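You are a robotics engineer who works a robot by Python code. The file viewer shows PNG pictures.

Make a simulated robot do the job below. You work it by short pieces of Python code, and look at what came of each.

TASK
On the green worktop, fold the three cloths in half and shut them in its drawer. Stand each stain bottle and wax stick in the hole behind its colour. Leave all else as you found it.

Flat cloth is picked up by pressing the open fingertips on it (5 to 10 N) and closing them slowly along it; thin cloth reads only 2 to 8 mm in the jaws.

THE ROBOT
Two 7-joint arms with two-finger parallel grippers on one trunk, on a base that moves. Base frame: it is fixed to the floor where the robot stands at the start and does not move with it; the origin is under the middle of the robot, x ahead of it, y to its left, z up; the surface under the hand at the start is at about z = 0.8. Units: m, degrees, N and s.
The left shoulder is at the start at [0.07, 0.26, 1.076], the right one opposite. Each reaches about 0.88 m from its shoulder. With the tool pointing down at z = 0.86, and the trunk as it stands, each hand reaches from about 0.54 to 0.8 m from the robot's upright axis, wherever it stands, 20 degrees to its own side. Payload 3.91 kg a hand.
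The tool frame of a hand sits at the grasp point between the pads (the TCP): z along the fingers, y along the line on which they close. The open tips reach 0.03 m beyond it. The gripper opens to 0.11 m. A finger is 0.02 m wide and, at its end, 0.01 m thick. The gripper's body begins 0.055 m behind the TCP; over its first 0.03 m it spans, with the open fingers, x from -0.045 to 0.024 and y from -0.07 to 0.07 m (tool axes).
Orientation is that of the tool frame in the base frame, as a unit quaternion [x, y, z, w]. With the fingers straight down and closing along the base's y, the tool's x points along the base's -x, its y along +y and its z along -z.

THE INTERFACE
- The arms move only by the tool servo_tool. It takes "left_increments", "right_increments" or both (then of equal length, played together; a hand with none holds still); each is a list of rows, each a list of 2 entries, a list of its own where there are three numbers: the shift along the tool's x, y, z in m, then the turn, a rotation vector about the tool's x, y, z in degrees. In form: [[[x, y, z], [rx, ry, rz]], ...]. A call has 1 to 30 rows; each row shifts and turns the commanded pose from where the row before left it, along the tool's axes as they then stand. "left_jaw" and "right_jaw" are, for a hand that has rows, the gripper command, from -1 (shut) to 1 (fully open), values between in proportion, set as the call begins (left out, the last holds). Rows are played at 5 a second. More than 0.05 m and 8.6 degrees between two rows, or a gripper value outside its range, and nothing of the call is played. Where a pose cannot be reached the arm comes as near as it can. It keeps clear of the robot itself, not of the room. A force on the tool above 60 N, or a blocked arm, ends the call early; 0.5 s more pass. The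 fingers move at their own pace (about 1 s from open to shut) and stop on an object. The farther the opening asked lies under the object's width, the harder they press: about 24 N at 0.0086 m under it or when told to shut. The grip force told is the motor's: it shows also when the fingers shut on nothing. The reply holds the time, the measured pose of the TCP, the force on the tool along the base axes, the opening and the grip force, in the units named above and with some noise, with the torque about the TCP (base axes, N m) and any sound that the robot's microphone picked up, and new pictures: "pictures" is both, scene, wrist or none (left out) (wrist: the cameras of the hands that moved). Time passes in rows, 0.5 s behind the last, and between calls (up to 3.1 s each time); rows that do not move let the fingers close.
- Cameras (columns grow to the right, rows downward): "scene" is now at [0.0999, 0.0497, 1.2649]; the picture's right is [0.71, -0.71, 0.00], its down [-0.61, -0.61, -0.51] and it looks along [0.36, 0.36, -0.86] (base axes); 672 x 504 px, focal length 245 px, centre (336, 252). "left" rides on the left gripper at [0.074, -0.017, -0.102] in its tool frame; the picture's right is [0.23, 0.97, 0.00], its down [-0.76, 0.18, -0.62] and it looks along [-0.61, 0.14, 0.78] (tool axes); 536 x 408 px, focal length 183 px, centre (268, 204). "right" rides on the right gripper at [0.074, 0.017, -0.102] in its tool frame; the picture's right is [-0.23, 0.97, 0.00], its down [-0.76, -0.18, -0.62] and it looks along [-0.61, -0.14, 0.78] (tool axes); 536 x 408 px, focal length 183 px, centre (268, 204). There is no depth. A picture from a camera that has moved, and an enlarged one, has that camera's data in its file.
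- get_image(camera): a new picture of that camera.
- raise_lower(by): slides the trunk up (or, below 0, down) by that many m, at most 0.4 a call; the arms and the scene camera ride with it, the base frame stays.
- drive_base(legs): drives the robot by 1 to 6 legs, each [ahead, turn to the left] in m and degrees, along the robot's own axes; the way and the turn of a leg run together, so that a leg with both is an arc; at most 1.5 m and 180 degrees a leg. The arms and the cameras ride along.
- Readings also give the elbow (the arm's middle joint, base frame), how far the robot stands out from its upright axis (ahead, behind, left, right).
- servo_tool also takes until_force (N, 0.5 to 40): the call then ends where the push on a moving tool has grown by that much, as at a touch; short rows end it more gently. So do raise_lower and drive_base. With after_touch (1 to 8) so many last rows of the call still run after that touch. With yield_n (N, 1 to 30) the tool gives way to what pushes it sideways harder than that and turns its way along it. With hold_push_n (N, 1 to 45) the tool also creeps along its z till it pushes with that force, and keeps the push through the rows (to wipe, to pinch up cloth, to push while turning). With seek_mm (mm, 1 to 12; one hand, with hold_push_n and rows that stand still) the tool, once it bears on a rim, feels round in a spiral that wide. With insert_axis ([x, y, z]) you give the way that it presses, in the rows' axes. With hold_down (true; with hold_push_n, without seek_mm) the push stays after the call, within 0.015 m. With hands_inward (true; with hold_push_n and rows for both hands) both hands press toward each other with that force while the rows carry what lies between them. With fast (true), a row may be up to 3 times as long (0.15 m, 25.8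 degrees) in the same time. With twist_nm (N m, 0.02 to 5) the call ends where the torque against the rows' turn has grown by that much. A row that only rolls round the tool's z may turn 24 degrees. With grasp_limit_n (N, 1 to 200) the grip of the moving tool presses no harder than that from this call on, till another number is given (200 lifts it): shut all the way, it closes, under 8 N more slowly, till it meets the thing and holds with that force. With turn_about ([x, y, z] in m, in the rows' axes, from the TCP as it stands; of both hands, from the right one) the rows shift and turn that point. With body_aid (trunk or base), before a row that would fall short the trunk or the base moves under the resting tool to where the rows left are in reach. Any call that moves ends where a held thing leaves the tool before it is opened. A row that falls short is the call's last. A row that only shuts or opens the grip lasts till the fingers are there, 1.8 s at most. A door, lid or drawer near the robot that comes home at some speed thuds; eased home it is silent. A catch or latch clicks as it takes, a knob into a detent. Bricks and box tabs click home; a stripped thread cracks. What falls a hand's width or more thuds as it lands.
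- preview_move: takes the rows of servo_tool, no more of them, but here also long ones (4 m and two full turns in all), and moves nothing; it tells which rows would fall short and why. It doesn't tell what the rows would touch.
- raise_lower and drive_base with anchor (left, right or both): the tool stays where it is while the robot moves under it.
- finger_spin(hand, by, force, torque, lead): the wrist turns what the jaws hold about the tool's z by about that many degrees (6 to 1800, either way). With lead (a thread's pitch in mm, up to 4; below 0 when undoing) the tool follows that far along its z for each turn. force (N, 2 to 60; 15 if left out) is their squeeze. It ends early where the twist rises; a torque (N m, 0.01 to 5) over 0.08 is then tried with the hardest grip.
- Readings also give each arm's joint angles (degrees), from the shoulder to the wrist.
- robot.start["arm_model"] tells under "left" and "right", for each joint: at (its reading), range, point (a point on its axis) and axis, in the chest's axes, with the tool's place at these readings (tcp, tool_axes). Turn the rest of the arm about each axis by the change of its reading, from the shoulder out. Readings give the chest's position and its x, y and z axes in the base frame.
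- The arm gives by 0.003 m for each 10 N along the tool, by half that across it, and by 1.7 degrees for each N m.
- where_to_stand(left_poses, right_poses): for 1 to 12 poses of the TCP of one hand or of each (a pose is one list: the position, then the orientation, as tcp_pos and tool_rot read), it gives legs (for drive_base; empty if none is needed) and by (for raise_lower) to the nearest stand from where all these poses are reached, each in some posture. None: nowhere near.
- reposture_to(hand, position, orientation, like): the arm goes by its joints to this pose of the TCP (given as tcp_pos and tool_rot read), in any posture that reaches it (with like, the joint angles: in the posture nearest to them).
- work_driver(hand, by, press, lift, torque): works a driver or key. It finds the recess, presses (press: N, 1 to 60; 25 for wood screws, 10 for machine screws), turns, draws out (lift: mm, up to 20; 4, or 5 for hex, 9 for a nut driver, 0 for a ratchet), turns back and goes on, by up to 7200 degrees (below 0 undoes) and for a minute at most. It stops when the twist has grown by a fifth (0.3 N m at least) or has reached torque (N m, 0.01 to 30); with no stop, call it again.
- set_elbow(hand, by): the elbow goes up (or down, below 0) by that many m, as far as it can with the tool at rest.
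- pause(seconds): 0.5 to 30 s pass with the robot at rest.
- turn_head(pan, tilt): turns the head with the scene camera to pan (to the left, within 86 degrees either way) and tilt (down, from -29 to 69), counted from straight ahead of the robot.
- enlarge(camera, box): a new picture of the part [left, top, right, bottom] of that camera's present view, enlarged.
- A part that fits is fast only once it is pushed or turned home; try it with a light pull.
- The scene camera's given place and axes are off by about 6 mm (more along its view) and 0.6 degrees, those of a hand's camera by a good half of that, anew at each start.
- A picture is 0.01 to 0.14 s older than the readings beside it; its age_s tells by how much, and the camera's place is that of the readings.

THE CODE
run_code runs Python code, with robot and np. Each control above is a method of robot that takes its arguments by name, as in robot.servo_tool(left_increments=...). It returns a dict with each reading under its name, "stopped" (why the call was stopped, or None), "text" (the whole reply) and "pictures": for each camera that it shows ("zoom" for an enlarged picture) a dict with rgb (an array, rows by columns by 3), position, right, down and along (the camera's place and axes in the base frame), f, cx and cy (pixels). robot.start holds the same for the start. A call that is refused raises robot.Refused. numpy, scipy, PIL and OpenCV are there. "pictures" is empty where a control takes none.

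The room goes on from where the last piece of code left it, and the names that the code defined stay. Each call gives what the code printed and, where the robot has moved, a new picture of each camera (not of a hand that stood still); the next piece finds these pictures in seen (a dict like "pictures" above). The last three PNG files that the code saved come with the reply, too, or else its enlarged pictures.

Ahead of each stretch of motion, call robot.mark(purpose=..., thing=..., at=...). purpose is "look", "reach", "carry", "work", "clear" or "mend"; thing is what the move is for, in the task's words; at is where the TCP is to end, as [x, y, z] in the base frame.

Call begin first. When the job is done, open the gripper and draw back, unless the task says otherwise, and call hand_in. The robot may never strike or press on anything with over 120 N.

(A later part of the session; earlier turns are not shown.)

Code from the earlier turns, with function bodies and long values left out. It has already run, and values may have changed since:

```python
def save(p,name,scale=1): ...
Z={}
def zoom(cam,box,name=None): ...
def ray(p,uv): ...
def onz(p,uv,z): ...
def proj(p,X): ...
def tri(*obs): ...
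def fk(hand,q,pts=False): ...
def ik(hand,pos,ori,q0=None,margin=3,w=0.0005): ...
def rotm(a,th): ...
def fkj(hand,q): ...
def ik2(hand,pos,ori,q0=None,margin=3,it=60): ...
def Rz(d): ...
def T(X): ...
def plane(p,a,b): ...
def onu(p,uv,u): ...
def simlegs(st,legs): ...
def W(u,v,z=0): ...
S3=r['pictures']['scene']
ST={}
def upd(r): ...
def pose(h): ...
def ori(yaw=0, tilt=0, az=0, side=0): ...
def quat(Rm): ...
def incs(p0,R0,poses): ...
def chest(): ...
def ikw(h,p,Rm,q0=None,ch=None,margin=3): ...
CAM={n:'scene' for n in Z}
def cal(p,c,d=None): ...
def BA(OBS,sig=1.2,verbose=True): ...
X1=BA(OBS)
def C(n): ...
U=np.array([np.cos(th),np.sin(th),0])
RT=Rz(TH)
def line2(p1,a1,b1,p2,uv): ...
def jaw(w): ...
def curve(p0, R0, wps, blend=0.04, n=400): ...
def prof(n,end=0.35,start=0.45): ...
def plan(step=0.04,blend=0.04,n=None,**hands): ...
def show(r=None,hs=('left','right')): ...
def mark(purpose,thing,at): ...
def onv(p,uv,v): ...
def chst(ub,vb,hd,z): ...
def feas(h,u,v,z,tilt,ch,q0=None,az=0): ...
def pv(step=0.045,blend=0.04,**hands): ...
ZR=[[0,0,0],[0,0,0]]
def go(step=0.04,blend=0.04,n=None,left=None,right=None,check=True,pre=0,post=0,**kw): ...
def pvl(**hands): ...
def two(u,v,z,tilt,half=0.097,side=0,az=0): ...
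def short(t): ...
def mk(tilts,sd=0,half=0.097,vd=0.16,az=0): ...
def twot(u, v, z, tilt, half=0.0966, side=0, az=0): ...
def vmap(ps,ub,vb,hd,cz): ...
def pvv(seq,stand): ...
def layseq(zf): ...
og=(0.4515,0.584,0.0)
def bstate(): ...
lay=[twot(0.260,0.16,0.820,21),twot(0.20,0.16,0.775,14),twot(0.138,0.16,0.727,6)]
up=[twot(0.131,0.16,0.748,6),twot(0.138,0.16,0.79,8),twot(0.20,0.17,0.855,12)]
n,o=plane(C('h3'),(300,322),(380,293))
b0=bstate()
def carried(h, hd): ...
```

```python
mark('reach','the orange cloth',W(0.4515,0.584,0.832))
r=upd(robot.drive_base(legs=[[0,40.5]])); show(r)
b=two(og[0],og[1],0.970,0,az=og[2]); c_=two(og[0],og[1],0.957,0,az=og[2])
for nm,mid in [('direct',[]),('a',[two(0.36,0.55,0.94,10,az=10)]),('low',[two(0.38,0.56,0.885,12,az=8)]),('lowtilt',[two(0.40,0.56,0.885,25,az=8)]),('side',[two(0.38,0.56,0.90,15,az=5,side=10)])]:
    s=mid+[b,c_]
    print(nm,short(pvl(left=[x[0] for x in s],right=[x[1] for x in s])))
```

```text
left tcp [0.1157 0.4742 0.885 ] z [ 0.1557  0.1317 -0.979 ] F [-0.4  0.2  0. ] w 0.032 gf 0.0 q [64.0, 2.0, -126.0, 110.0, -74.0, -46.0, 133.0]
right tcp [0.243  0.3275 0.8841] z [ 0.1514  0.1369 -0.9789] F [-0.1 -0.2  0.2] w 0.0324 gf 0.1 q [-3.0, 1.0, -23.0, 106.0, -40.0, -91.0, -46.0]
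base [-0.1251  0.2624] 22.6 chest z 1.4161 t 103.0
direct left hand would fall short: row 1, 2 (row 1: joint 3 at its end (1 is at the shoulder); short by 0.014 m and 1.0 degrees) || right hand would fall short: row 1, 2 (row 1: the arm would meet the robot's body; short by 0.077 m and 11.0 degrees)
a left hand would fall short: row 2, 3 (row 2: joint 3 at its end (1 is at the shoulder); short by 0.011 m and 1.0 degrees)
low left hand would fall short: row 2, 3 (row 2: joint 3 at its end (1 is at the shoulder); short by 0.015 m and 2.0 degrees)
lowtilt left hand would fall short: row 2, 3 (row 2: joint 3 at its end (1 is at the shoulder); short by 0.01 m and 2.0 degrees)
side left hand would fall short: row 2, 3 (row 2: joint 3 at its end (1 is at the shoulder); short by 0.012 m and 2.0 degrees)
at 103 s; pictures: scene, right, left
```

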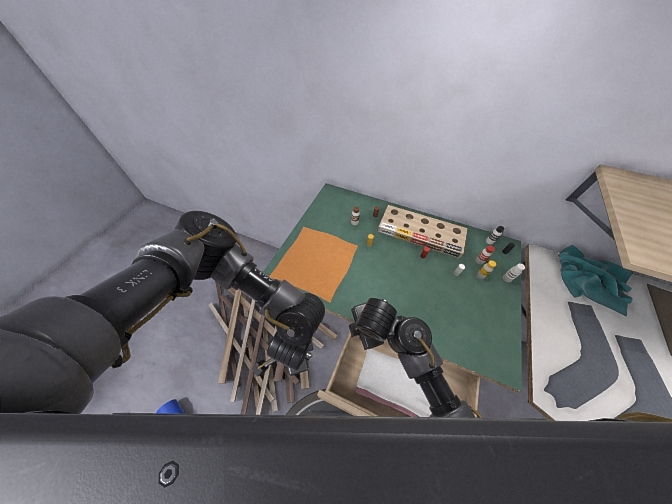

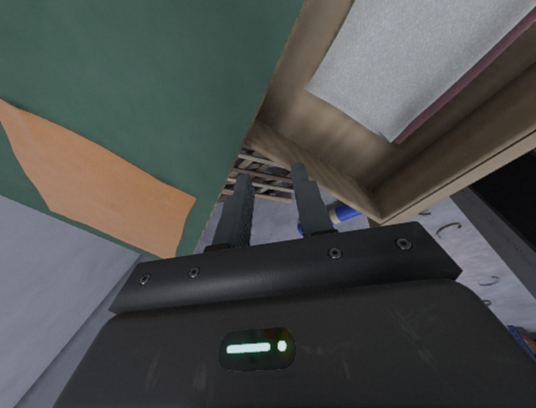

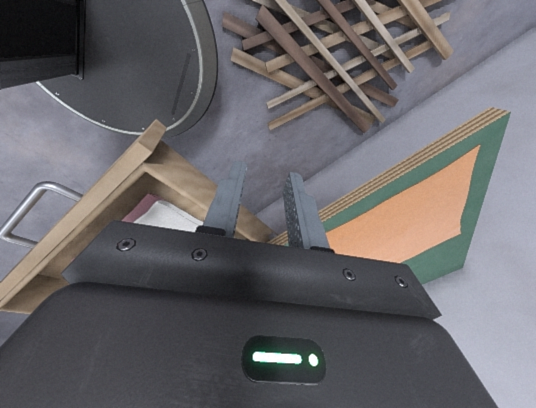

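```python
def jpath(h,q,n=11):
    c,A=chest(); q0=np.array(ST[h+'_joint angles'])
    for s in np.linspace(0,1,n):
        pp,oo,J,PP=fkj(h,q0+(q-q0)*s); print(round(s,2),'tip',T(c+A@(pp+0.03*oo[:,2])),'wrist',T(c+A@PP[5]),'elbow',T(c+A@PP[3]))
for seed in ([50,0,-10,35,-10,-85,-90],[55,10,-40,35,-20,-80,-50]):
    q,e,P=ikw('left',b[0][0],b[0][1],seed); print(q.round(0),e); jpath('left',q)
```

```text
[ 53.  -6.  -5.  32. -12. -85. -93.] 4.762160893423777e-05
0.0 tip [0.1204 0.4786 0.8559] wrist [0.0863 0.4493 1.0713] elbow [0.1533 0.6499 1.2332]
0.1 tip [0.2165 0.4116 0.8803] wrist [0.1465 0.4094 1.0889] elbow [0.1556 0.6418 1.2322]
0.2 tip [0.314  0.3746 0.9246] wrist [0.21   0.3849 1.1182] elbow [0.1577 0.6349 1.2317]
0.3 tip [0.4041 0.3719 0.9778] wrist [0.2729 0.3792 1.1542] elbow [0.1593 0.6292 1.2315]
0.4 tip [0.4789 0.4016 1.0278] wrist [0.3316 0.3935 1.191 ] elbow [0.1605 0.6249 1.2312]
0.5 tip [0.5322 0.4565 1.0637] wrist [0.3825 0.4265 1.222 ] elbow [0.1611 0.6217 1.2307]
0.6 tip [0.5603 0.5251 1.0781] wrist [0.4226 0.4743 1.2419] elbow [0.1611 0.6197 1.2297]
0.7 tip [0.5627 0.5937 1.0682] wrist [0.4498 0.531  1.2463] elbow [0.1603 0.6185 1.2279]
0.8 tip [0.5417 0.6489 1.0367] wrist [0.4632 0.5893 1.2334] elbow [0.1588 0.6181 1.2252]
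0.9 tip [0.5024 0.6799 0.9905] wrist [0.4633 0.6416 1.2036] elbow [0.1565 0.618  1.2214]
1.0 tip [0.4515 0.681  0.94  ] wrist [0.4515 0.681  1.16  ] elbow [0.1534 0.6181 1.2165]
[ 59.  -3. -10.  20. -33. -77. -72.] 0.00017595203077896978
0.0 tip [0.1204 0.4786 0.8559] wrist [0.0863 0.4493 1.0713] elbow [0.1533 0.6499 1.2332]
0.1 tip [0.2205 0.4305 0.8778] wrist [0.1524 0.4179 1.0866] elbow [0.1567 0.6441 1.2355]
0.2 tip [0.3176 0.4093 0.9161] wrist [0.22   0.4019 1.1131] elbow [0.1599 0.6394 1.2382]
0.3 tip [0.4042 0.4167 0.9615] wrist [0.2849 0.4036 1.1458] elbow [0.1627 0.636  1.2412]
0.4 tip [0.4736 0.4498 1.004 ] wrist [0.3432 0.4233 1.1792] elbow [0.1651 0.6337 1.2443]
0.5 tip [0.5215 0.5015 1.035 ] wrist [0.3917 0.4588 1.2074] elbow [0.167  0.6325 1.2471]
0.6 tip [0.5458 0.562  1.0483] wrist [0.4282 0.5056 1.2255] elbow [0.1682 0.6324 1.2494]
0.7 tip [0.5472 0.6199 1.0418] wrist [0.4517 0.5579 1.2301] elbow [0.1688 0.6331 1.2511]
0.8 tip [0.5286 0.6641 1.0173] wrist [0.4624 0.6089 1.2197] elbow [0.1688 0.6346 1.252 ]
0.9 tip [0.4948 0.6861 0.9806] wrist [0.4615 0.6519 1.1953] elbow [0.1681 0.6365 1.2518]
1.0 tip [0.4514 0.681  0.94  ] wrist [0.4513 0.681  1.16  ] elbow [0.1668 0.6387 1.2506]
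at 103 s; pictures: none, as the robot has not moved
```

```python
q,e,P=ikw('left',b[0][0],b[0][1],[55,10,-40,35,-20,-80,-50])
r=upd(robot.reposture_to(hand='left',position=[float(x) for x in b[0][0]],orientation=quat(b[0][1]),like=[float(x) for x in q])); show(r)
m=two(0.36,0.55,0.94,10,az=10)
r=go(right=[m[1],b[1]],left=[b[0]],step=0.04,left_jaw=jaw(0.04),right_jaw=jaw(0.04))
```

```text
left tcp [0.452  0.6806 0.9696] z [ 0.  0. -1.] F [0.1 0.1 0. ] w 0.032 gf 0.1 q [60.0, -3.0, -10.0, 19.0, -33.0, -77.0, -72.0]
right tcp [0.2429 0.3278 0.8841] z [ 0.1514  0.1369 -0.9789] F [-0.1 -0.1 -0.1] w 0.0324 gf 0.0 q [-3.0, 1.0, -23.0, 106.0, -40.0, -91.0, -46.0]
base [-0.1252  0.2625] 22.6 chest z 1.4161 t 107.3
left tcp [0.4517 0.6814 0.97  ] z [ 0.  0. -1.] F [-0.1 -0.1  0.1] w 0.04 gf 0.1 q [60.0, -3.0, -10.0, 19.0, -34.0, -77.0, -72.0]
right tcp [0.4516 0.4868 0.97  ] z [-0.0068  0.0024 -1.    ] F [-0.2 -0.   0.2] w 0.0404 gf 0.0 q [43.0, -16.0, -14.0, 49.0, -17.0, -94.0, -29.0]
base [-0.1252  0.2625] 22.6 chest z 1.4161 t 109.5
at 109 s; pictures: scene, right, left
```

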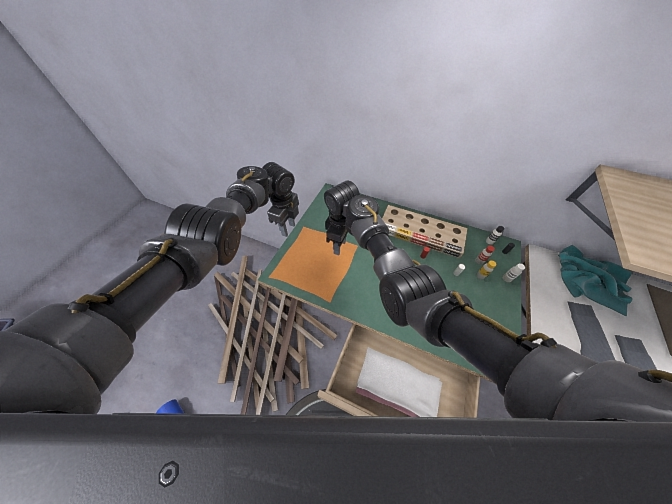

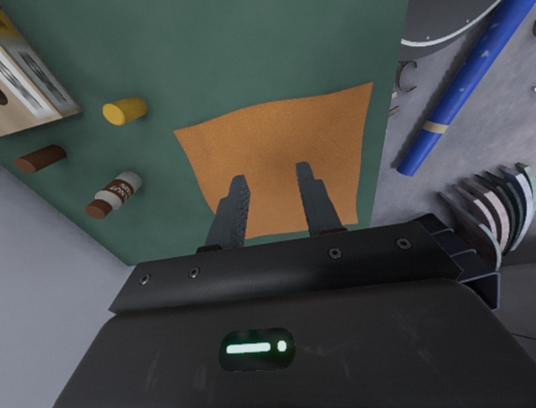

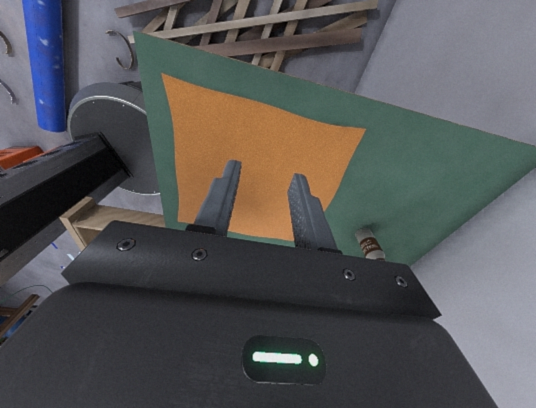

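```python
Lc=cal(seen['left'],'left');Rc=cal(seen['right'],'right')
print([T(onz(Lc,uv,0.803))[:2] for uv in [(161,72.5),(367,128)]],[T(onz(Rc,uv,0.803))[:2] for uv in [(373.5,82),(173.5,130.5)]])
print(short(pvl(left=[two(og[0],og[1],0.957,0)[0]],right=[two(og[0],og[1],0.957,0)[1]])))
for leg in ([-0.085,-33],[-0.085,-28]):
    nb=simlegs(bstate(),[leg]); print(nb)
    seq=[twot(0.36,0.22,0.945,15,az=-18),twot(0.28,0.17,0.94,27,az=-5)]+layseq(0.722)
    print(pvv(seq,(*nb,1.42)))
r=upd(robot.raise_lower(by=-0.133)); show(r)
r=upd(robot.servo_tool(left_increments=[ZR]*7,right_increments=[ZR]*7,hold_push_n=7)); show(r)
```

```text
[array([0.315 , 0.7147]), array([0.5889, 0.7122])] [array([0.3148, 0.4621]), array([0.587 , 0.4582])]
every row is in reach
[ -0.2085   0.2535 -10.35  ]
every row is in reach
[-0.2084  0.2498 -5.35  ]
every row is in reach
left tcp [0.4509 0.6808 0.8381] z [ 0.  0. -1.] F [-0.  -0.1  0.2] w 0.04 gf 0.0 q [60.0, -3.0, -10.0, 20.0, -34.0, -77.0, -72.0]
right tcp [0.451  0.4869 0.8382] z [-0.004  0.002 -1.   ] F [-0.3 -0.5 -0.1] w 0.0404 gf 0.0 q [43.0, -16.0, -15.0, 49.0, -16.0, -94.0, -30.0]
base [-0.1252  0.2625] 22.6 chest z 1.2841 t 111.7
left tcp [0.4513 0.6815 0.8318] z [ 0.0032  0.0024 -1.    ] F [-0.5  0.5  7.1] w 0.04 gf 0.1 q [60.0, -4.0, -11.0, 17.0, -30.0, -75.0, -75.0]
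right tcp [0.4513 0.4875 0.8311] z [ 0.002  0.004 -1.   ] F [2.6 0.2 7. ] w 0.0404 gf 0.1 q [43.0, -16.0, -15.0, 47.0, -16.0, -92.0, -30.0]
base [-0.1251  0.2625] 22.6 chest z 1.2841 t 113.2
at 113 s; pictures: scene, right, left
```

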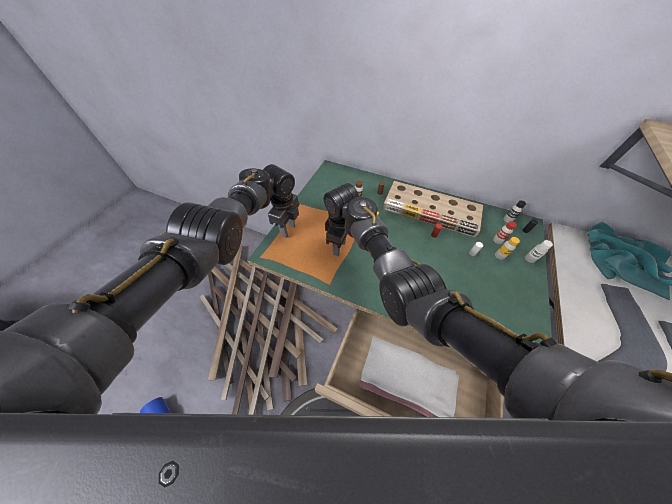

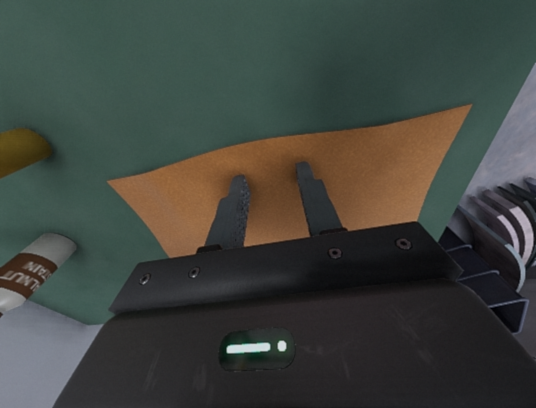

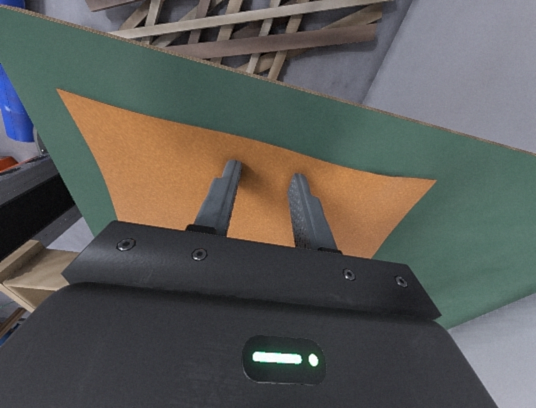

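```python
mark('work','the orange cloth (pinch its middle line and fold it in half)',W(0.4515,0.584,0.965))
r=upd(robot.servo_tool(left_increments=[ZR]*5,right_increments=[ZR]*5,hold_push_n=7,left_jaw=-1,right_jaw=-1,grasp_limit_n=20)); show(r)
if 0.0012<ST['left_grip_width']<0.008 and 0.0012<ST['right_grip_width']<0.008:
    r=upd(robot.raise_lower(by=0.14)); show(r)
zoom('left',[215,85,325,169],'h6');zoom('right',[215,85,325,169],'h7')
b0=bstate(); rel=Rz(-b0[2])[:2,:2]@(np.array([0.4515,0.712])-b0[:2])
for s in np.linspace(0,1,6):
    nb=simlegs(b0,[[-0.10*s,-33*s]]); e=nb[:2]+Rz(nb[2])[:2,:2]@rel; print(nb,e,np.linalg.norm(e-[0.613,0.42]))
```

```text
left tcp [0.4522 0.6809 0.8318] z [ 0.0076  0.0032 -1.    ] F [ 0.9 -1.   6.8] w 0.0024 gf 23.0 q [60.0, -4.0, -11.0, 17.0, -30.0, -75.0, -75.0]
right tcp [0.4505 0.4877 0.8312] z [ 0.0008  0.0056 -1.    ] F [-0.7  1.2  7. ] w 0.0024 gf 24.0 q [43.0, -16.0, -15.0, 47.0, -16.0, -92.0, -30.0]
base [-0.1251  0.2624] 22.6 chest z 1.2841 t 115.7
left tcp [0.4515 0.6812 0.9669] z [ 0.0016  0.0012 -1.    ] F [ 0.2 -1.3  0. ] w 0.0024 gf 22.9 q [60.0, -3.0, -11.0, 17.0, -31.0, -74.0, -74.0]
right tcp [0.4517 0.4871 0.9665] z [-0.0024  0.0032 -1.    ] F [-0.2  1.6 -0.2] w 0.0024 gf 23.8 q [43.0, -16.0, -15.0, 47.0, -17.0, -92.0, -30.0]
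base [-0.1252  0.2625] 22.6 chest z 1.4228 t 118.0
[-0.1252  0.2625 22.65  ] [0.4515 0.712 ] 0.3336858552591044
[-0.144   0.2558 16.05  ] [0.4805 0.6361] 0.25350612598047195
[-0.1635  0.2514  9.45  ] [0.5006 0.5574] 0.1775434036760016
[-0.1834  0.2493  2.85  ] [0.5115 0.4769] 0.11640087255257126
[-0.2034  0.2494 -3.75  ] [0.513  0.3957] 0.10288868080379358
[ -0.2232   0.2519 -10.35  ] [0.5052 0.3148] 0.1505712017384255
at 119 s; pictures: scene, right, left, h6.png, h7.png
```

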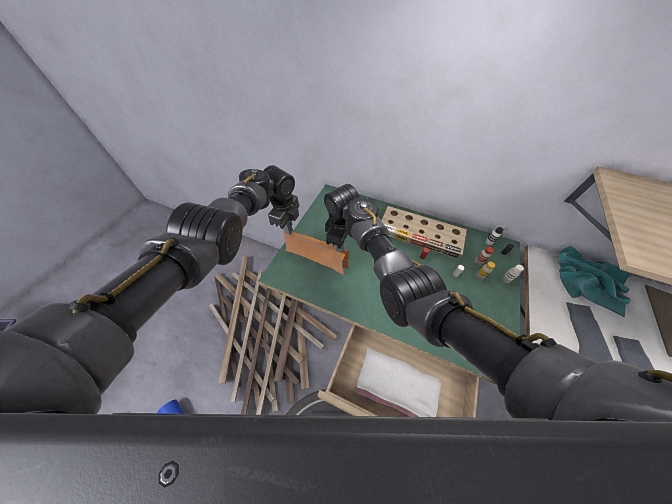

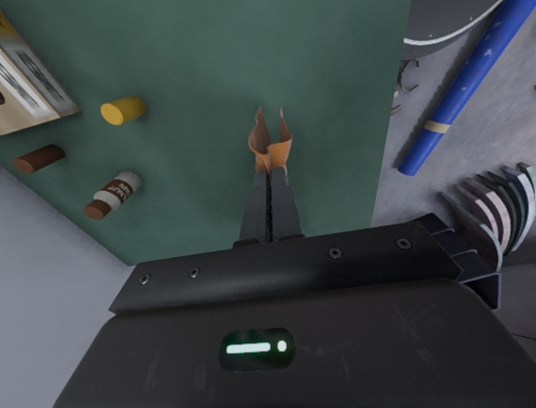

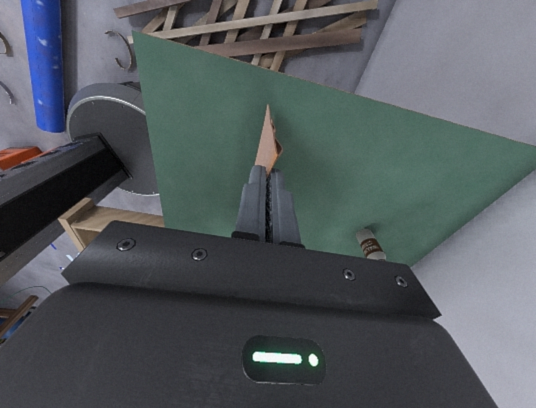

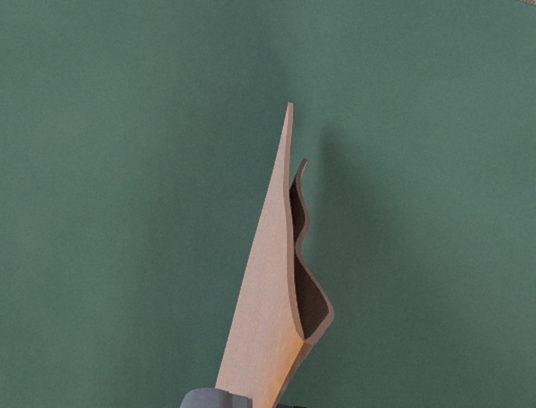

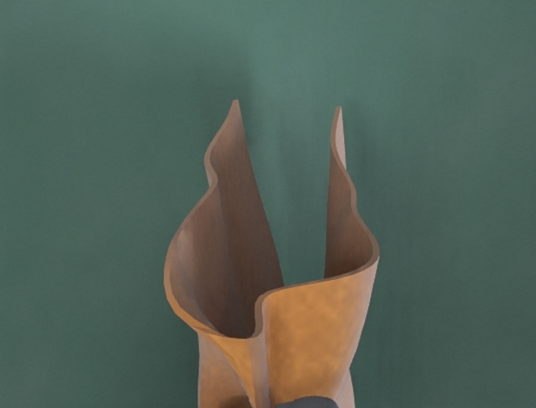

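```python
CAM.update(h6='left',h7='right')
print([T(onz(C('h6'),uv,0.82)) for uv in [(290,101),(305,158)]],[T(onz(C('h7'),uv,0.82)) for uv in [(237,99),(340,106)]])
mark('carry','the folded orange cloth into the drawer',W(0.12,0.16,0.76))
r=upd(robot.drive_base(legs=[[-0.10,-32]])); show(r)
```

```text
[array([0.4534, 0.7138, 0.82  ]), array([0.4605, 0.7018, 0.82  ])] [array([0.4523, 0.4534, 0.82  ]), array([0.4272, 0.4609, 0.82  ])]
left tcp [0.4881 0.3035 0.9679] z [ 0.0007 -0.0019 -1.    ] F [-0.6 -1.1  0.1] w 0.0024 gf 23.1 q [60.0, -4.0, -11.0, 16.0, -30.0, -74.0, -75.0]
right tcp [0.3854 0.1389 0.9679] z [-0.0014  0.0037 -1.    ] F [0.3 1.1 0.2] w 0.0024 gf 23.6 q [48.0, -14.0, -15.0, 38.0, -44.0, -86.0, -4.0]
base [-0.2172  0.2561] -9.4 chest z 1.4235 t 122.2
at 122 s; pictures: scene, right, left
```

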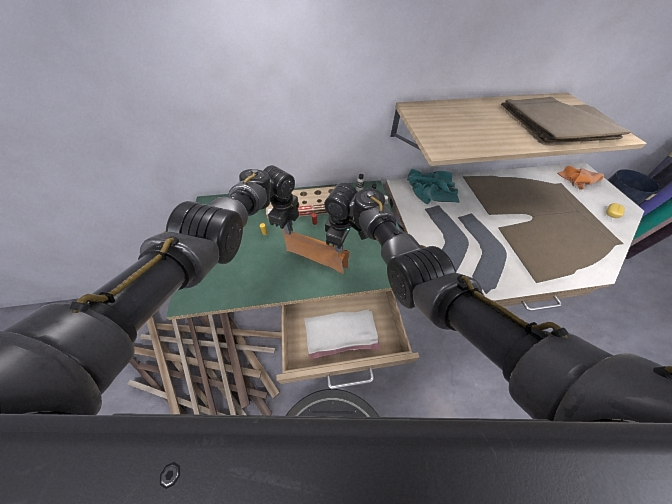

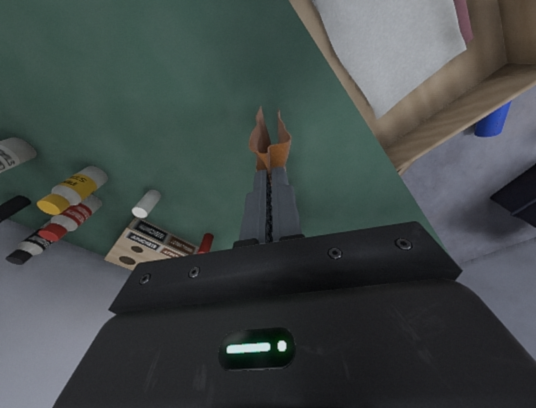

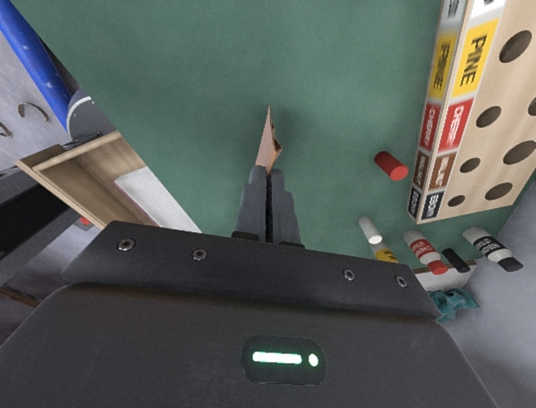

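```python
def pairstate():
    (pl,Rl),(pr,Rr)=pose('left'),pose('right')
    tl,tr=T(pl+0.03*Rl[:,2]),T(pr+0.03*Rr[:,2]); m=(tl+tr)/2; d=tl-tr
    az=np.degrees(np.arctan2(-d[0],d[1])); z=Rz(-az)@RT.T@(Rl[:,2]+Rr[:,2])/2
    return np.array([m[0],m[1],m[2],np.degrees(np.arctan2(z[0],-z[2])),az,np.linalg.norm(d[:2])/2])
def pairrows(wps,step=0.028,blend=0.04):
    P=np.array([pairstate()]+[list(w) for w in wps],float); sc=np.array([1,1,1,0.004,0.004,1])
    seg=np.linalg.norm(np.diff(P*sc,axis=0),axis=1); s=np.r_[0,np.cumsum(seg)]
    lin=lambda t: np.array([np.interp(t,s,P[:,k]) for k in range(6)])
    def f(x):
        t=x*s[-1]; p=lin(t)
        for i in range(1,len(s)-1):
            b=min(blend,seg[i-1]*0.5,seg[i]*0.5)
            if abs(t-s[i])<b:
                a=(t-s[i]+b)/(2*b); p=(1-a)**2*lin(s[i]-b)+2*a*(1-a)*P[i]+a*a*lin(s[i]+b)
        return p
    n=1
    while prof(n)[1]*s[-1]>step: n+=1
    ps=[f(x) for x in prof(n)[0]]; ps=[twot(p[0],p[1],p[2],p[3],half=p[5],az=p[4]) for p in ps]
    return dict(left_increments=incs(*pose('left'),[p[0] for p in ps]),right_increments=incs(*pose('right'),[p[1] for p in ps]))
print(pairstate())
hf=0.0955
rows=pairrows([(0.36,0.19,0.943,17,-14,hf),(0.285,0.165,0.94,27,-2,hf),(0.266,0.16,0.915,28,0,hf),(0.268,0.16,0.845,22,0,hf)])
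t=robot.preview_move(**rows)['text']; print(short(t))
if 'fall short' not in t:
    r=upd(robot.servo_tool(**rows)); show(r)
    zoom('left',[195,75,345,189],'h8');zoom('right',[215,75,365,189],'h9')
```

```text
[  0.4367   0.2212   0.9379  -0.0457 -32.005    0.0969]
every row is in reach
left tcp [0.2576 0.2563 0.8731] z [ 0.3742 -0.0012 -0.9274] F [-0.2  0.3 -0.1] w 0.0024 gf 22.7 q [26.0, 12.0, -55.0, 87.0, -44.0, -78.0, 17.0]
right tcp [0.2569 0.0652 0.8729] z [ 0.3783 -0.0015 -0.9257] F [-0.2 -0.4  0. ] w 0.0024 gf 24.2 q [26.0, 17.0, -51.0, 86.0, -43.0, -66.0, -6.0]
base [-0.2173  0.2561] -9.4 chest z 1.4232 t 125.8
at 126 s; pictures: scene, right, left, h8.png, h9.png
```

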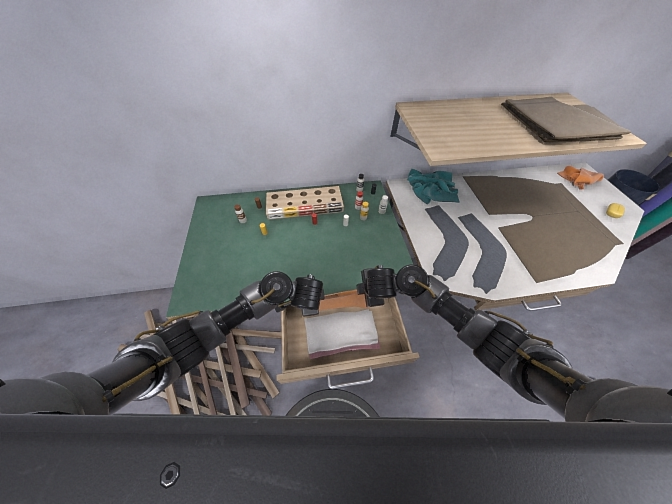

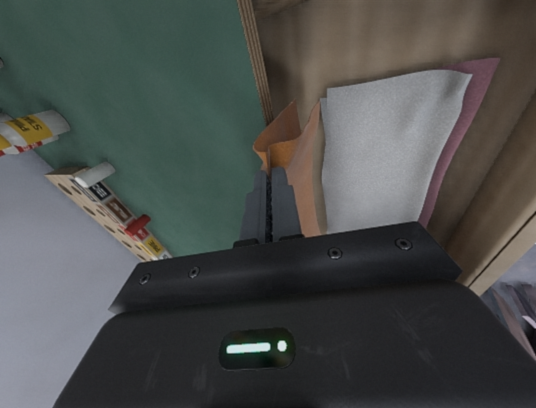

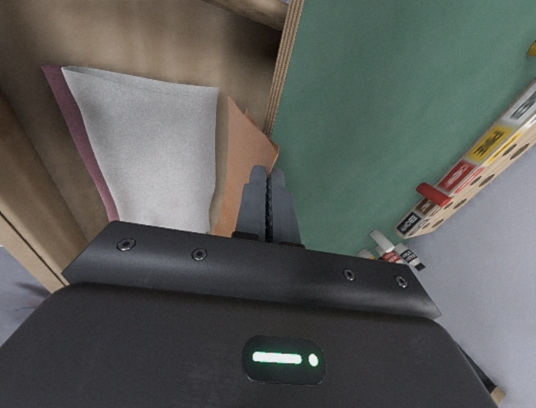

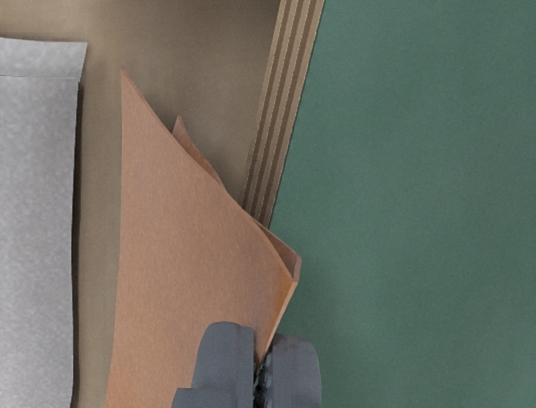

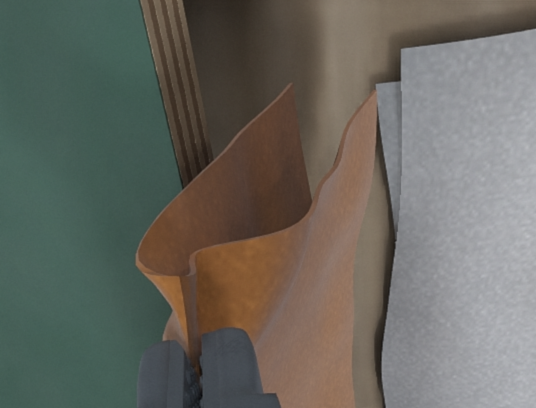

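```python
rows=pairrows([(0.258,0.16,0.822,21,0,hf),(0.222,0.16,0.802,18,0,hf),(0.19,0.16,0.779,14,0,hf)],step=0.012)
t=robot.preview_move(**rows)['text']; print(short(t))
r=upd(robot.servo_tool(**rows)); show(r)
zoom('left',[215,75,385,204],'h8');zoom('right',[165,75,335,204],'h9')
```

```text
every row is in reach
left tcp [0.1822 0.2552 0.8083] z [ 0.2422 -0.0019 -0.9702] F [-0.1 -0.1  0.1] w 0.0024 gf 22.9 q [20.0, 12.0, -61.0, 82.0, -39.0, -73.0, 18.0]
right tcp [0.182  0.0635 0.8078] z [ 0.2367 -0.0013 -0.9716] F [ 0.1  0.1 -0.2] w 0.0024 gf 24.2 q [20.0, 18.0, -54.0, 83.0, -42.0, -64.0, -5.0]
base [-0.2172  0.2561] -9.4 chest z 1.4232 t 129.4
at 130 s; pictures: scene, right, left, h8.png, h9.png
```

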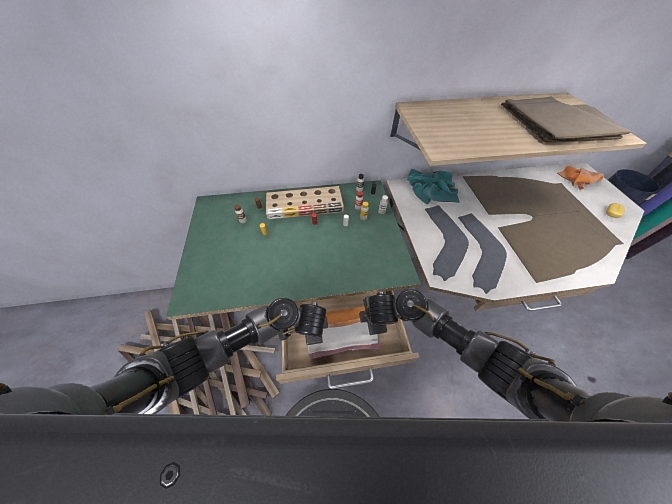

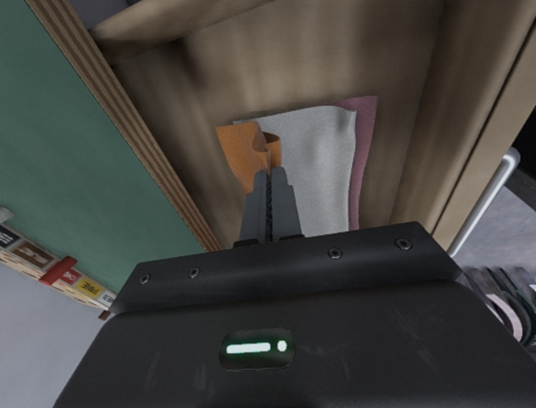

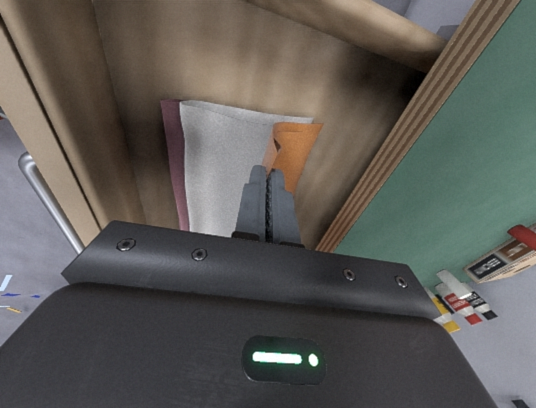

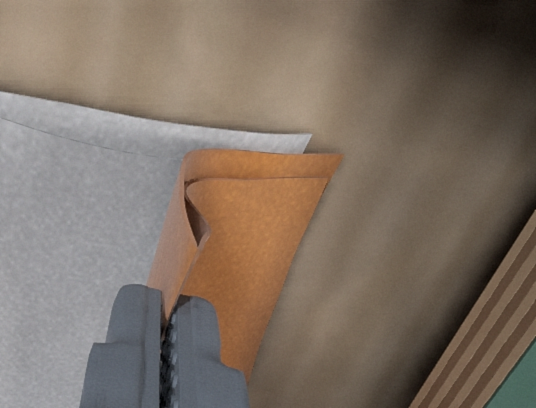

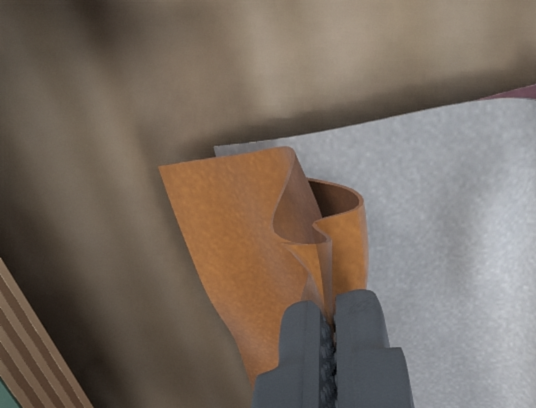

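```python
rows=pairrows([(0.15,0.16,0.757,10,0,hf),(0.118,0.16,0.733,6,0,hf)],step=0.012)
t=robot.preview_move(**rows)['text']; print(short(t))
r=upd(robot.servo_tool(**rows)); show(r)
zoom('left',[235,95,415,232],'h8');zoom('right',[125,95,305,232],'h9')
```

```text
every row is in reach
left tcp [0.1145 0.2556 0.7623] z [ 0.1067  0.0073 -0.9943] F [ 0.   0.1 -0.1] w 0.0024 gf 23.0 q [16.0, 10.0, -63.0, 77.0, -40.0, -69.0, 19.0]
right tcp [0.1154 0.0652 0.7634] z [ 0.1102  0.0026 -0.9939] F [-0.2 -0.  -0.1] w 0.0024 gf 24.2 q [15.0, 18.0, -54.0, 80.0, -43.0, -62.0, -5.0]
base [-0.2172  0.2561] -9.4 chest z 1.4234 t 132.0
at 132 s; pictures: scene, right, left, h8.png, h9.png
```

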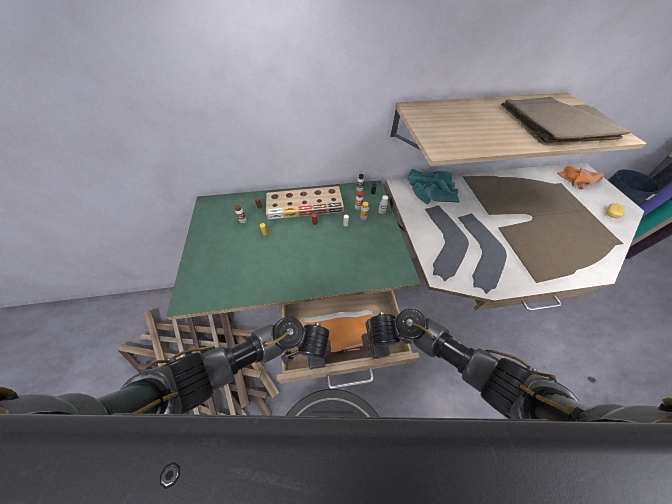

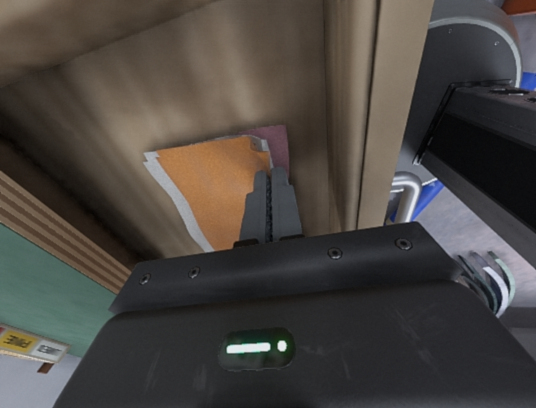

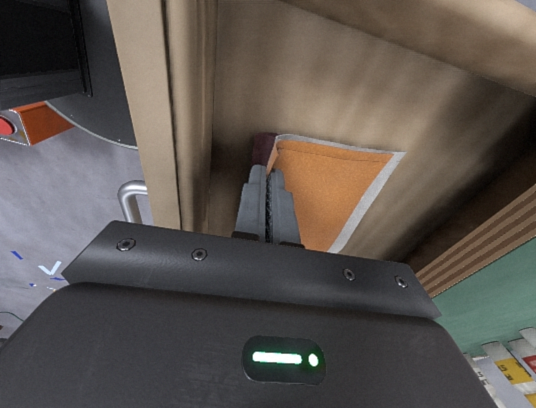

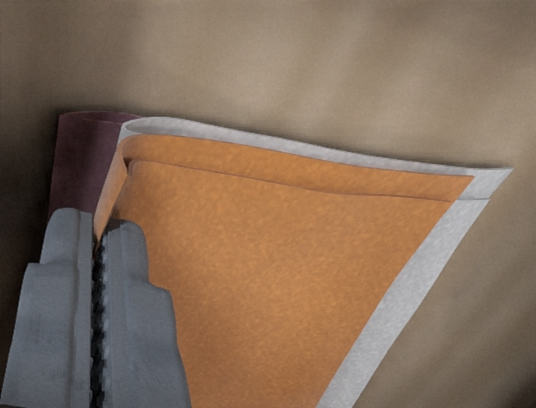

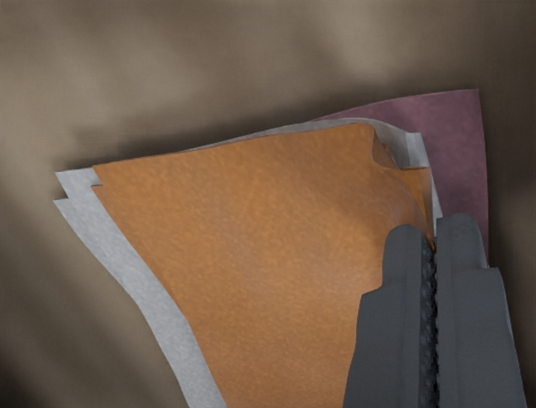

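```python
mark('clear','the orange cloth',W(0.12,0.16,0.84))
up=[twot(0.112,0.16,0.752,6,half=hf),twot(0.112,0.16,0.785,8,half=hf)]
lw=[s[0] for s in up]+[(W(0.15,0.37,0.88),ori(-90,15))]
rw=[s[1] for s in up]+[(W(0.09,0.04,0.835),ori(90,16,side=6))]
r=go(left=lw,right=rw,step=0.03,pre=1,left_jaw=jaw(0.032),right_jaw=jaw(0.032))
zoom('scene',[275,285,415,390],'i1')
```

```text
left tcp [0.1503 0.3711 0.8798] z [ 0.2586 -0.0048 -0.966 ] F [-0.2  0.5  0.2] w 0.0324 gf 0.1 q [-4.0, 11.0, -18.0, 110.0, -69.0, -88.0, 8.0]
right tcp [0.0897 0.04   0.8348] z [ 0.2722  0.103  -0.9567] F [-0.5 -0.1 -0.2] w 0.0324 gf 0.1 q [8.0, 31.0, -52.0, 104.0, -40.0, -62.0, -4.0]
base [-0.2172  0.2561] -9.4 chest z 1.4241 t 135.0
at 135 s; pictures: scene, right, left, i1.png
```

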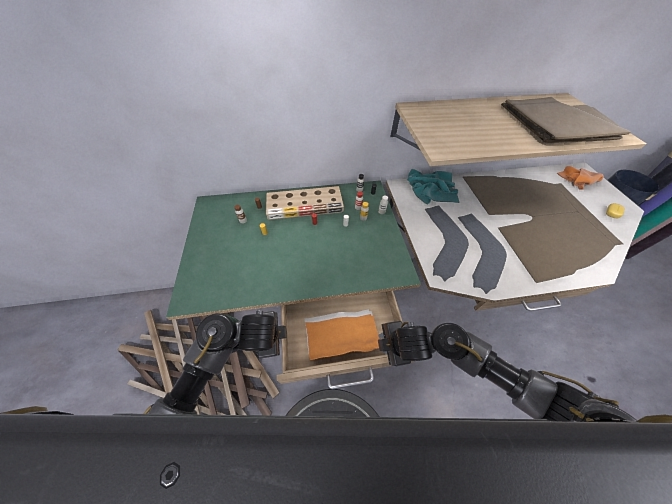

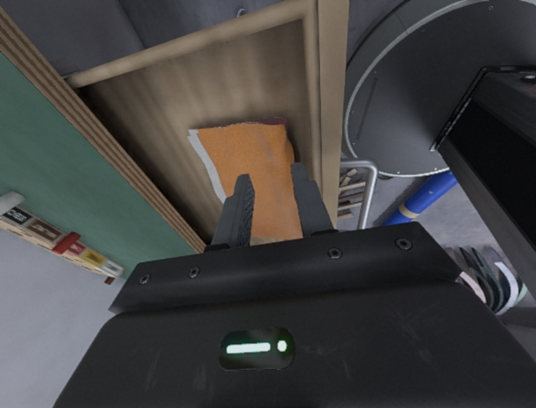

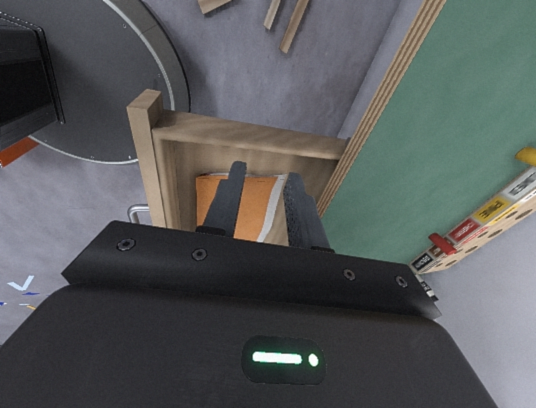

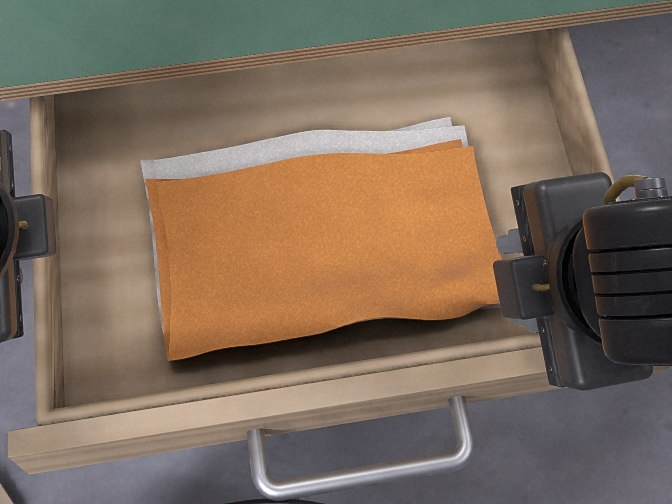

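```python
CAM['i1']='scene'
print('handle',T(onz(C('i1'),(360,475),0.728)))
Rc=cal(seen['right'],'right')
print('fold',T(tri((C('i1'),(168,361)),(cal(seen['left'],'left'),(196,178)))[0]))
oh=ori(90,32); zh=oh[:,2]; ub=T(onz(C('i1'),(360,475),0.728))[0]
g2=W(ub,0.150,0.728)-0.014*zh
wp=[(W(0.0,0.10,0.825),ori(90,26,side=5)),(g2-0.05*zh,oh),(g2,oh)]
print(short(pv(right=wp,step=0.03)))
print(short(pvl(right=wp+[(g2+0.252*U,oh)])))
```

```text
handle [0.0085 0.1618 0.728 ]
fold [0.0998 0.2822 0.7214]
every row is in reach
every row is in reach
at 135 s; pictures: scene
```

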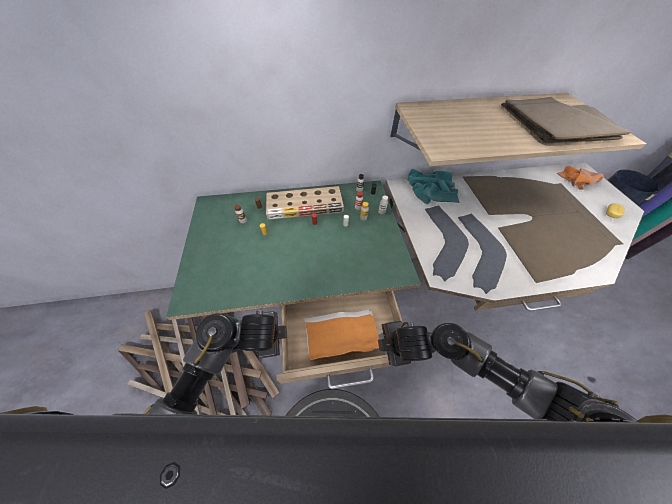

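```python
mark('reach','the drawer handle',g2)
r=go(right=wp,step=0.025,right_jaw=jaw(0.034))
F=np.linalg.norm(ST['right_force'])
if F<2 and not r['stopped']:
    r=upd(robot.servo_tool(right_increments=[ZR],right_jaw=-1,grasp_limit_n=200)); show(r,('right',))
```

```text
right tcp [0.0005 0.1503 0.7402] z [ 0.5262 -0.0032 -0.8504] F [-0.2 -0.2 -0.3] w 0.0324 gf 0.0 q [6.0, 15.0, -100.0, 79.0, 50.0, -52.0, -43.0]
base [-0.2172  0.2561] -9.4 chest z 1.4232 t 137.6
right tcp [0.     0.1501 0.7396] z [ 0.5235 -0.0025 -0.852 ] F [-2.1 -0.6  0. ] w 0.012 gf 23.6 q [6.0, 15.0, -100.0, 79.0, 50.0, -52.0, -43.0]
base [-0.2173  0.2561] -9.4 chest z 1.4232 t 138.4
at 138 s; pictures: scene, right
```

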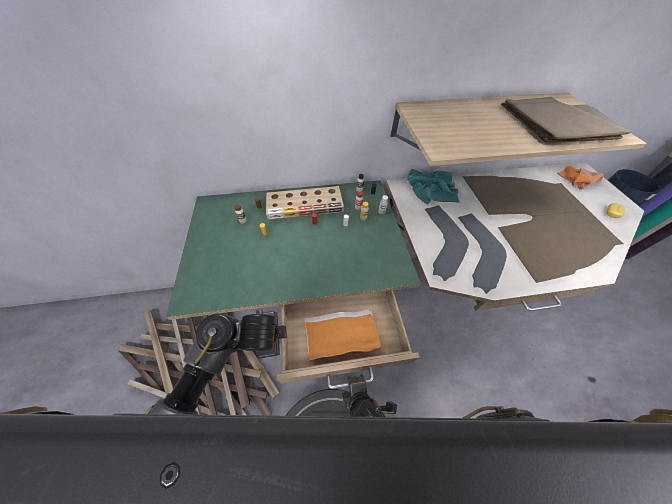

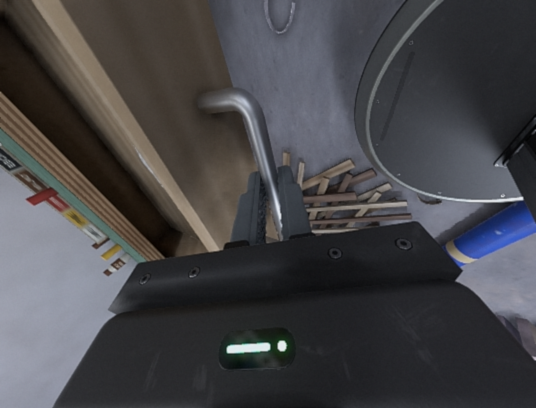

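```python
zoom('scene',[285,290,405,380],'i2')
p,o=pose('right')
mark('work','the drawer (shut it)',p+0.251*U)
r=go(right=[(p+0.228*U,oh)],step=0.02,yield_n=10)
p,o=pose('right')
rows=incs(p,o,[(p+0.006*k*U,o) for k in range(1,8)])
r=upd(robot.servo_tool(right_increments=rows,until_force=9)); show(r,('right',))
```

```text
right tcp [0.2241 0.1486 0.7395] z [ 0.5227  0.0032 -0.8525] F [-10.9  -2.1  -0.1] w 0.012 gf 23.9 q [20.0, 5.0, -74.0, 58.0, 11.0, -45.0, -32.0]
base [-0.2173  0.2561] -9.4 chest z 1.4231 t 141.6
STOPPED: stopped in row 7 (right hand): the force on the tool changed by as much as was asked; the commanded pose now lies on the row's line, as far along as the tool got
right tcp [0.2512 0.1486 0.7394] z [ 0.5165  0.0024 -0.8563] F [-1.9 -0.7  0.3] w 0.012 gf 24.0 q [23.0, 2.0, -72.0, 52.0, 7.0, -42.0, -32.0]
base [-0.217  0.256] -9.4 chest z 1.4233 t 143.8
at 144 s; pictures: scene, right, i2.png
```

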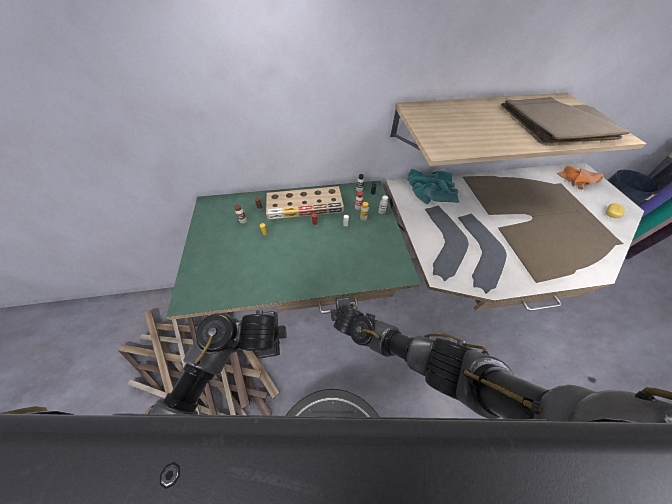

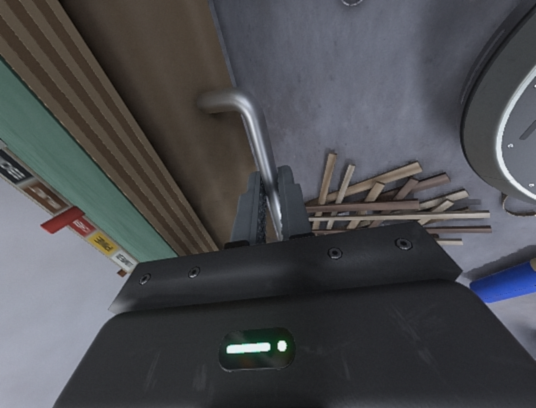

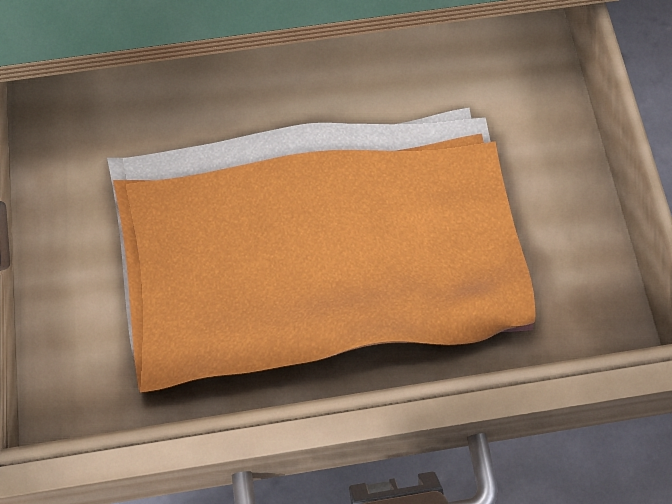

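```python
Sn=cal(seen['scene'],'scene'); S3c=cal(S3,'scene')
print('shelf corner',T(tri((S3c,(503,146)),(Sn,(429,161)))[0]),T(tri((S3c,(462,84)),(Sn,(397,103)))[0]))
for nm,uv in [('fl',(503,146))]: print(T(onz(S3c,uv,1.07)),T(onz(Sn,(429,161),1.07)))
print('bl on wall',T(onu(S3c,(462,84),0.885)),T(onu(Sn,(397,103),0.885)),'bracket foot',T(onu(S3c,(449,122),0.885)))
def wid(n,a,b,X):
    c=C(n); d=(X-c['position'])@c['along']
    pa=c['position']+ (lambda o,dd:dd*d/(dd@c['along']))(*ray(c,a)); pb=c['position']+(lambda o,dd:dd*d/(dd@c['along']))(*ray(c,b))
    return np.linalg.norm(pa-pb)
print('big hole',wid('e2',(474,166.5),(520.5,166.5),X1['H2']),'small hole',wid('e2',(482,217.5),(516,217.5),X1['h2']))
print('stick',wid('e2',(539.5,299),(573,299),X1['s_cherry']),'cap',wid('e3',(353,191),(389,191),X1['b_cherry']),'body',wid('e3',(349,350),(397,354),X1['b_pine']-[0,0,0.075]))
def zat(n,uv,X):
    o,d=ray(C(n),uv); t=((X[:2]-o[:2])@d[:2])/(d[:2]@d[:2]); return (o+t*d)[2]
print('hole floor from depth of far wall',[T(onz(C('bS1'),(577,239),0.836))])
save(Z['bS1']['rgb'][130:330,330:630],'hole.png',4)
save(Z['a1']['rgb'][140:360,70:230],'bot.png',4)
```

```text
shelf corner [ 0.5122 -0.1522  1.1655] [ 0.9301 -0.1787  1.1509]
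[ 0.6666 -0.2699  1.07  ] [ 0.6455 -0.2339  1.07  ]
bl on wall [ 0.885  -0.1571  1.168 ] [ 0.885  -0.1613  1.1708] bracket foot [ 0.885  -0.1627  1.0369]
big hole 0.03379604635604199 small hole 0.02397490517930747
stick 0.02197996441230656 cap 0.023963342499557942 body 0.032764227463584296
hole floor from depth of far wall [array([0.7971, 0.2401, 0.836 ])]
at 144 s; pictures: hole.png, bot.png
```

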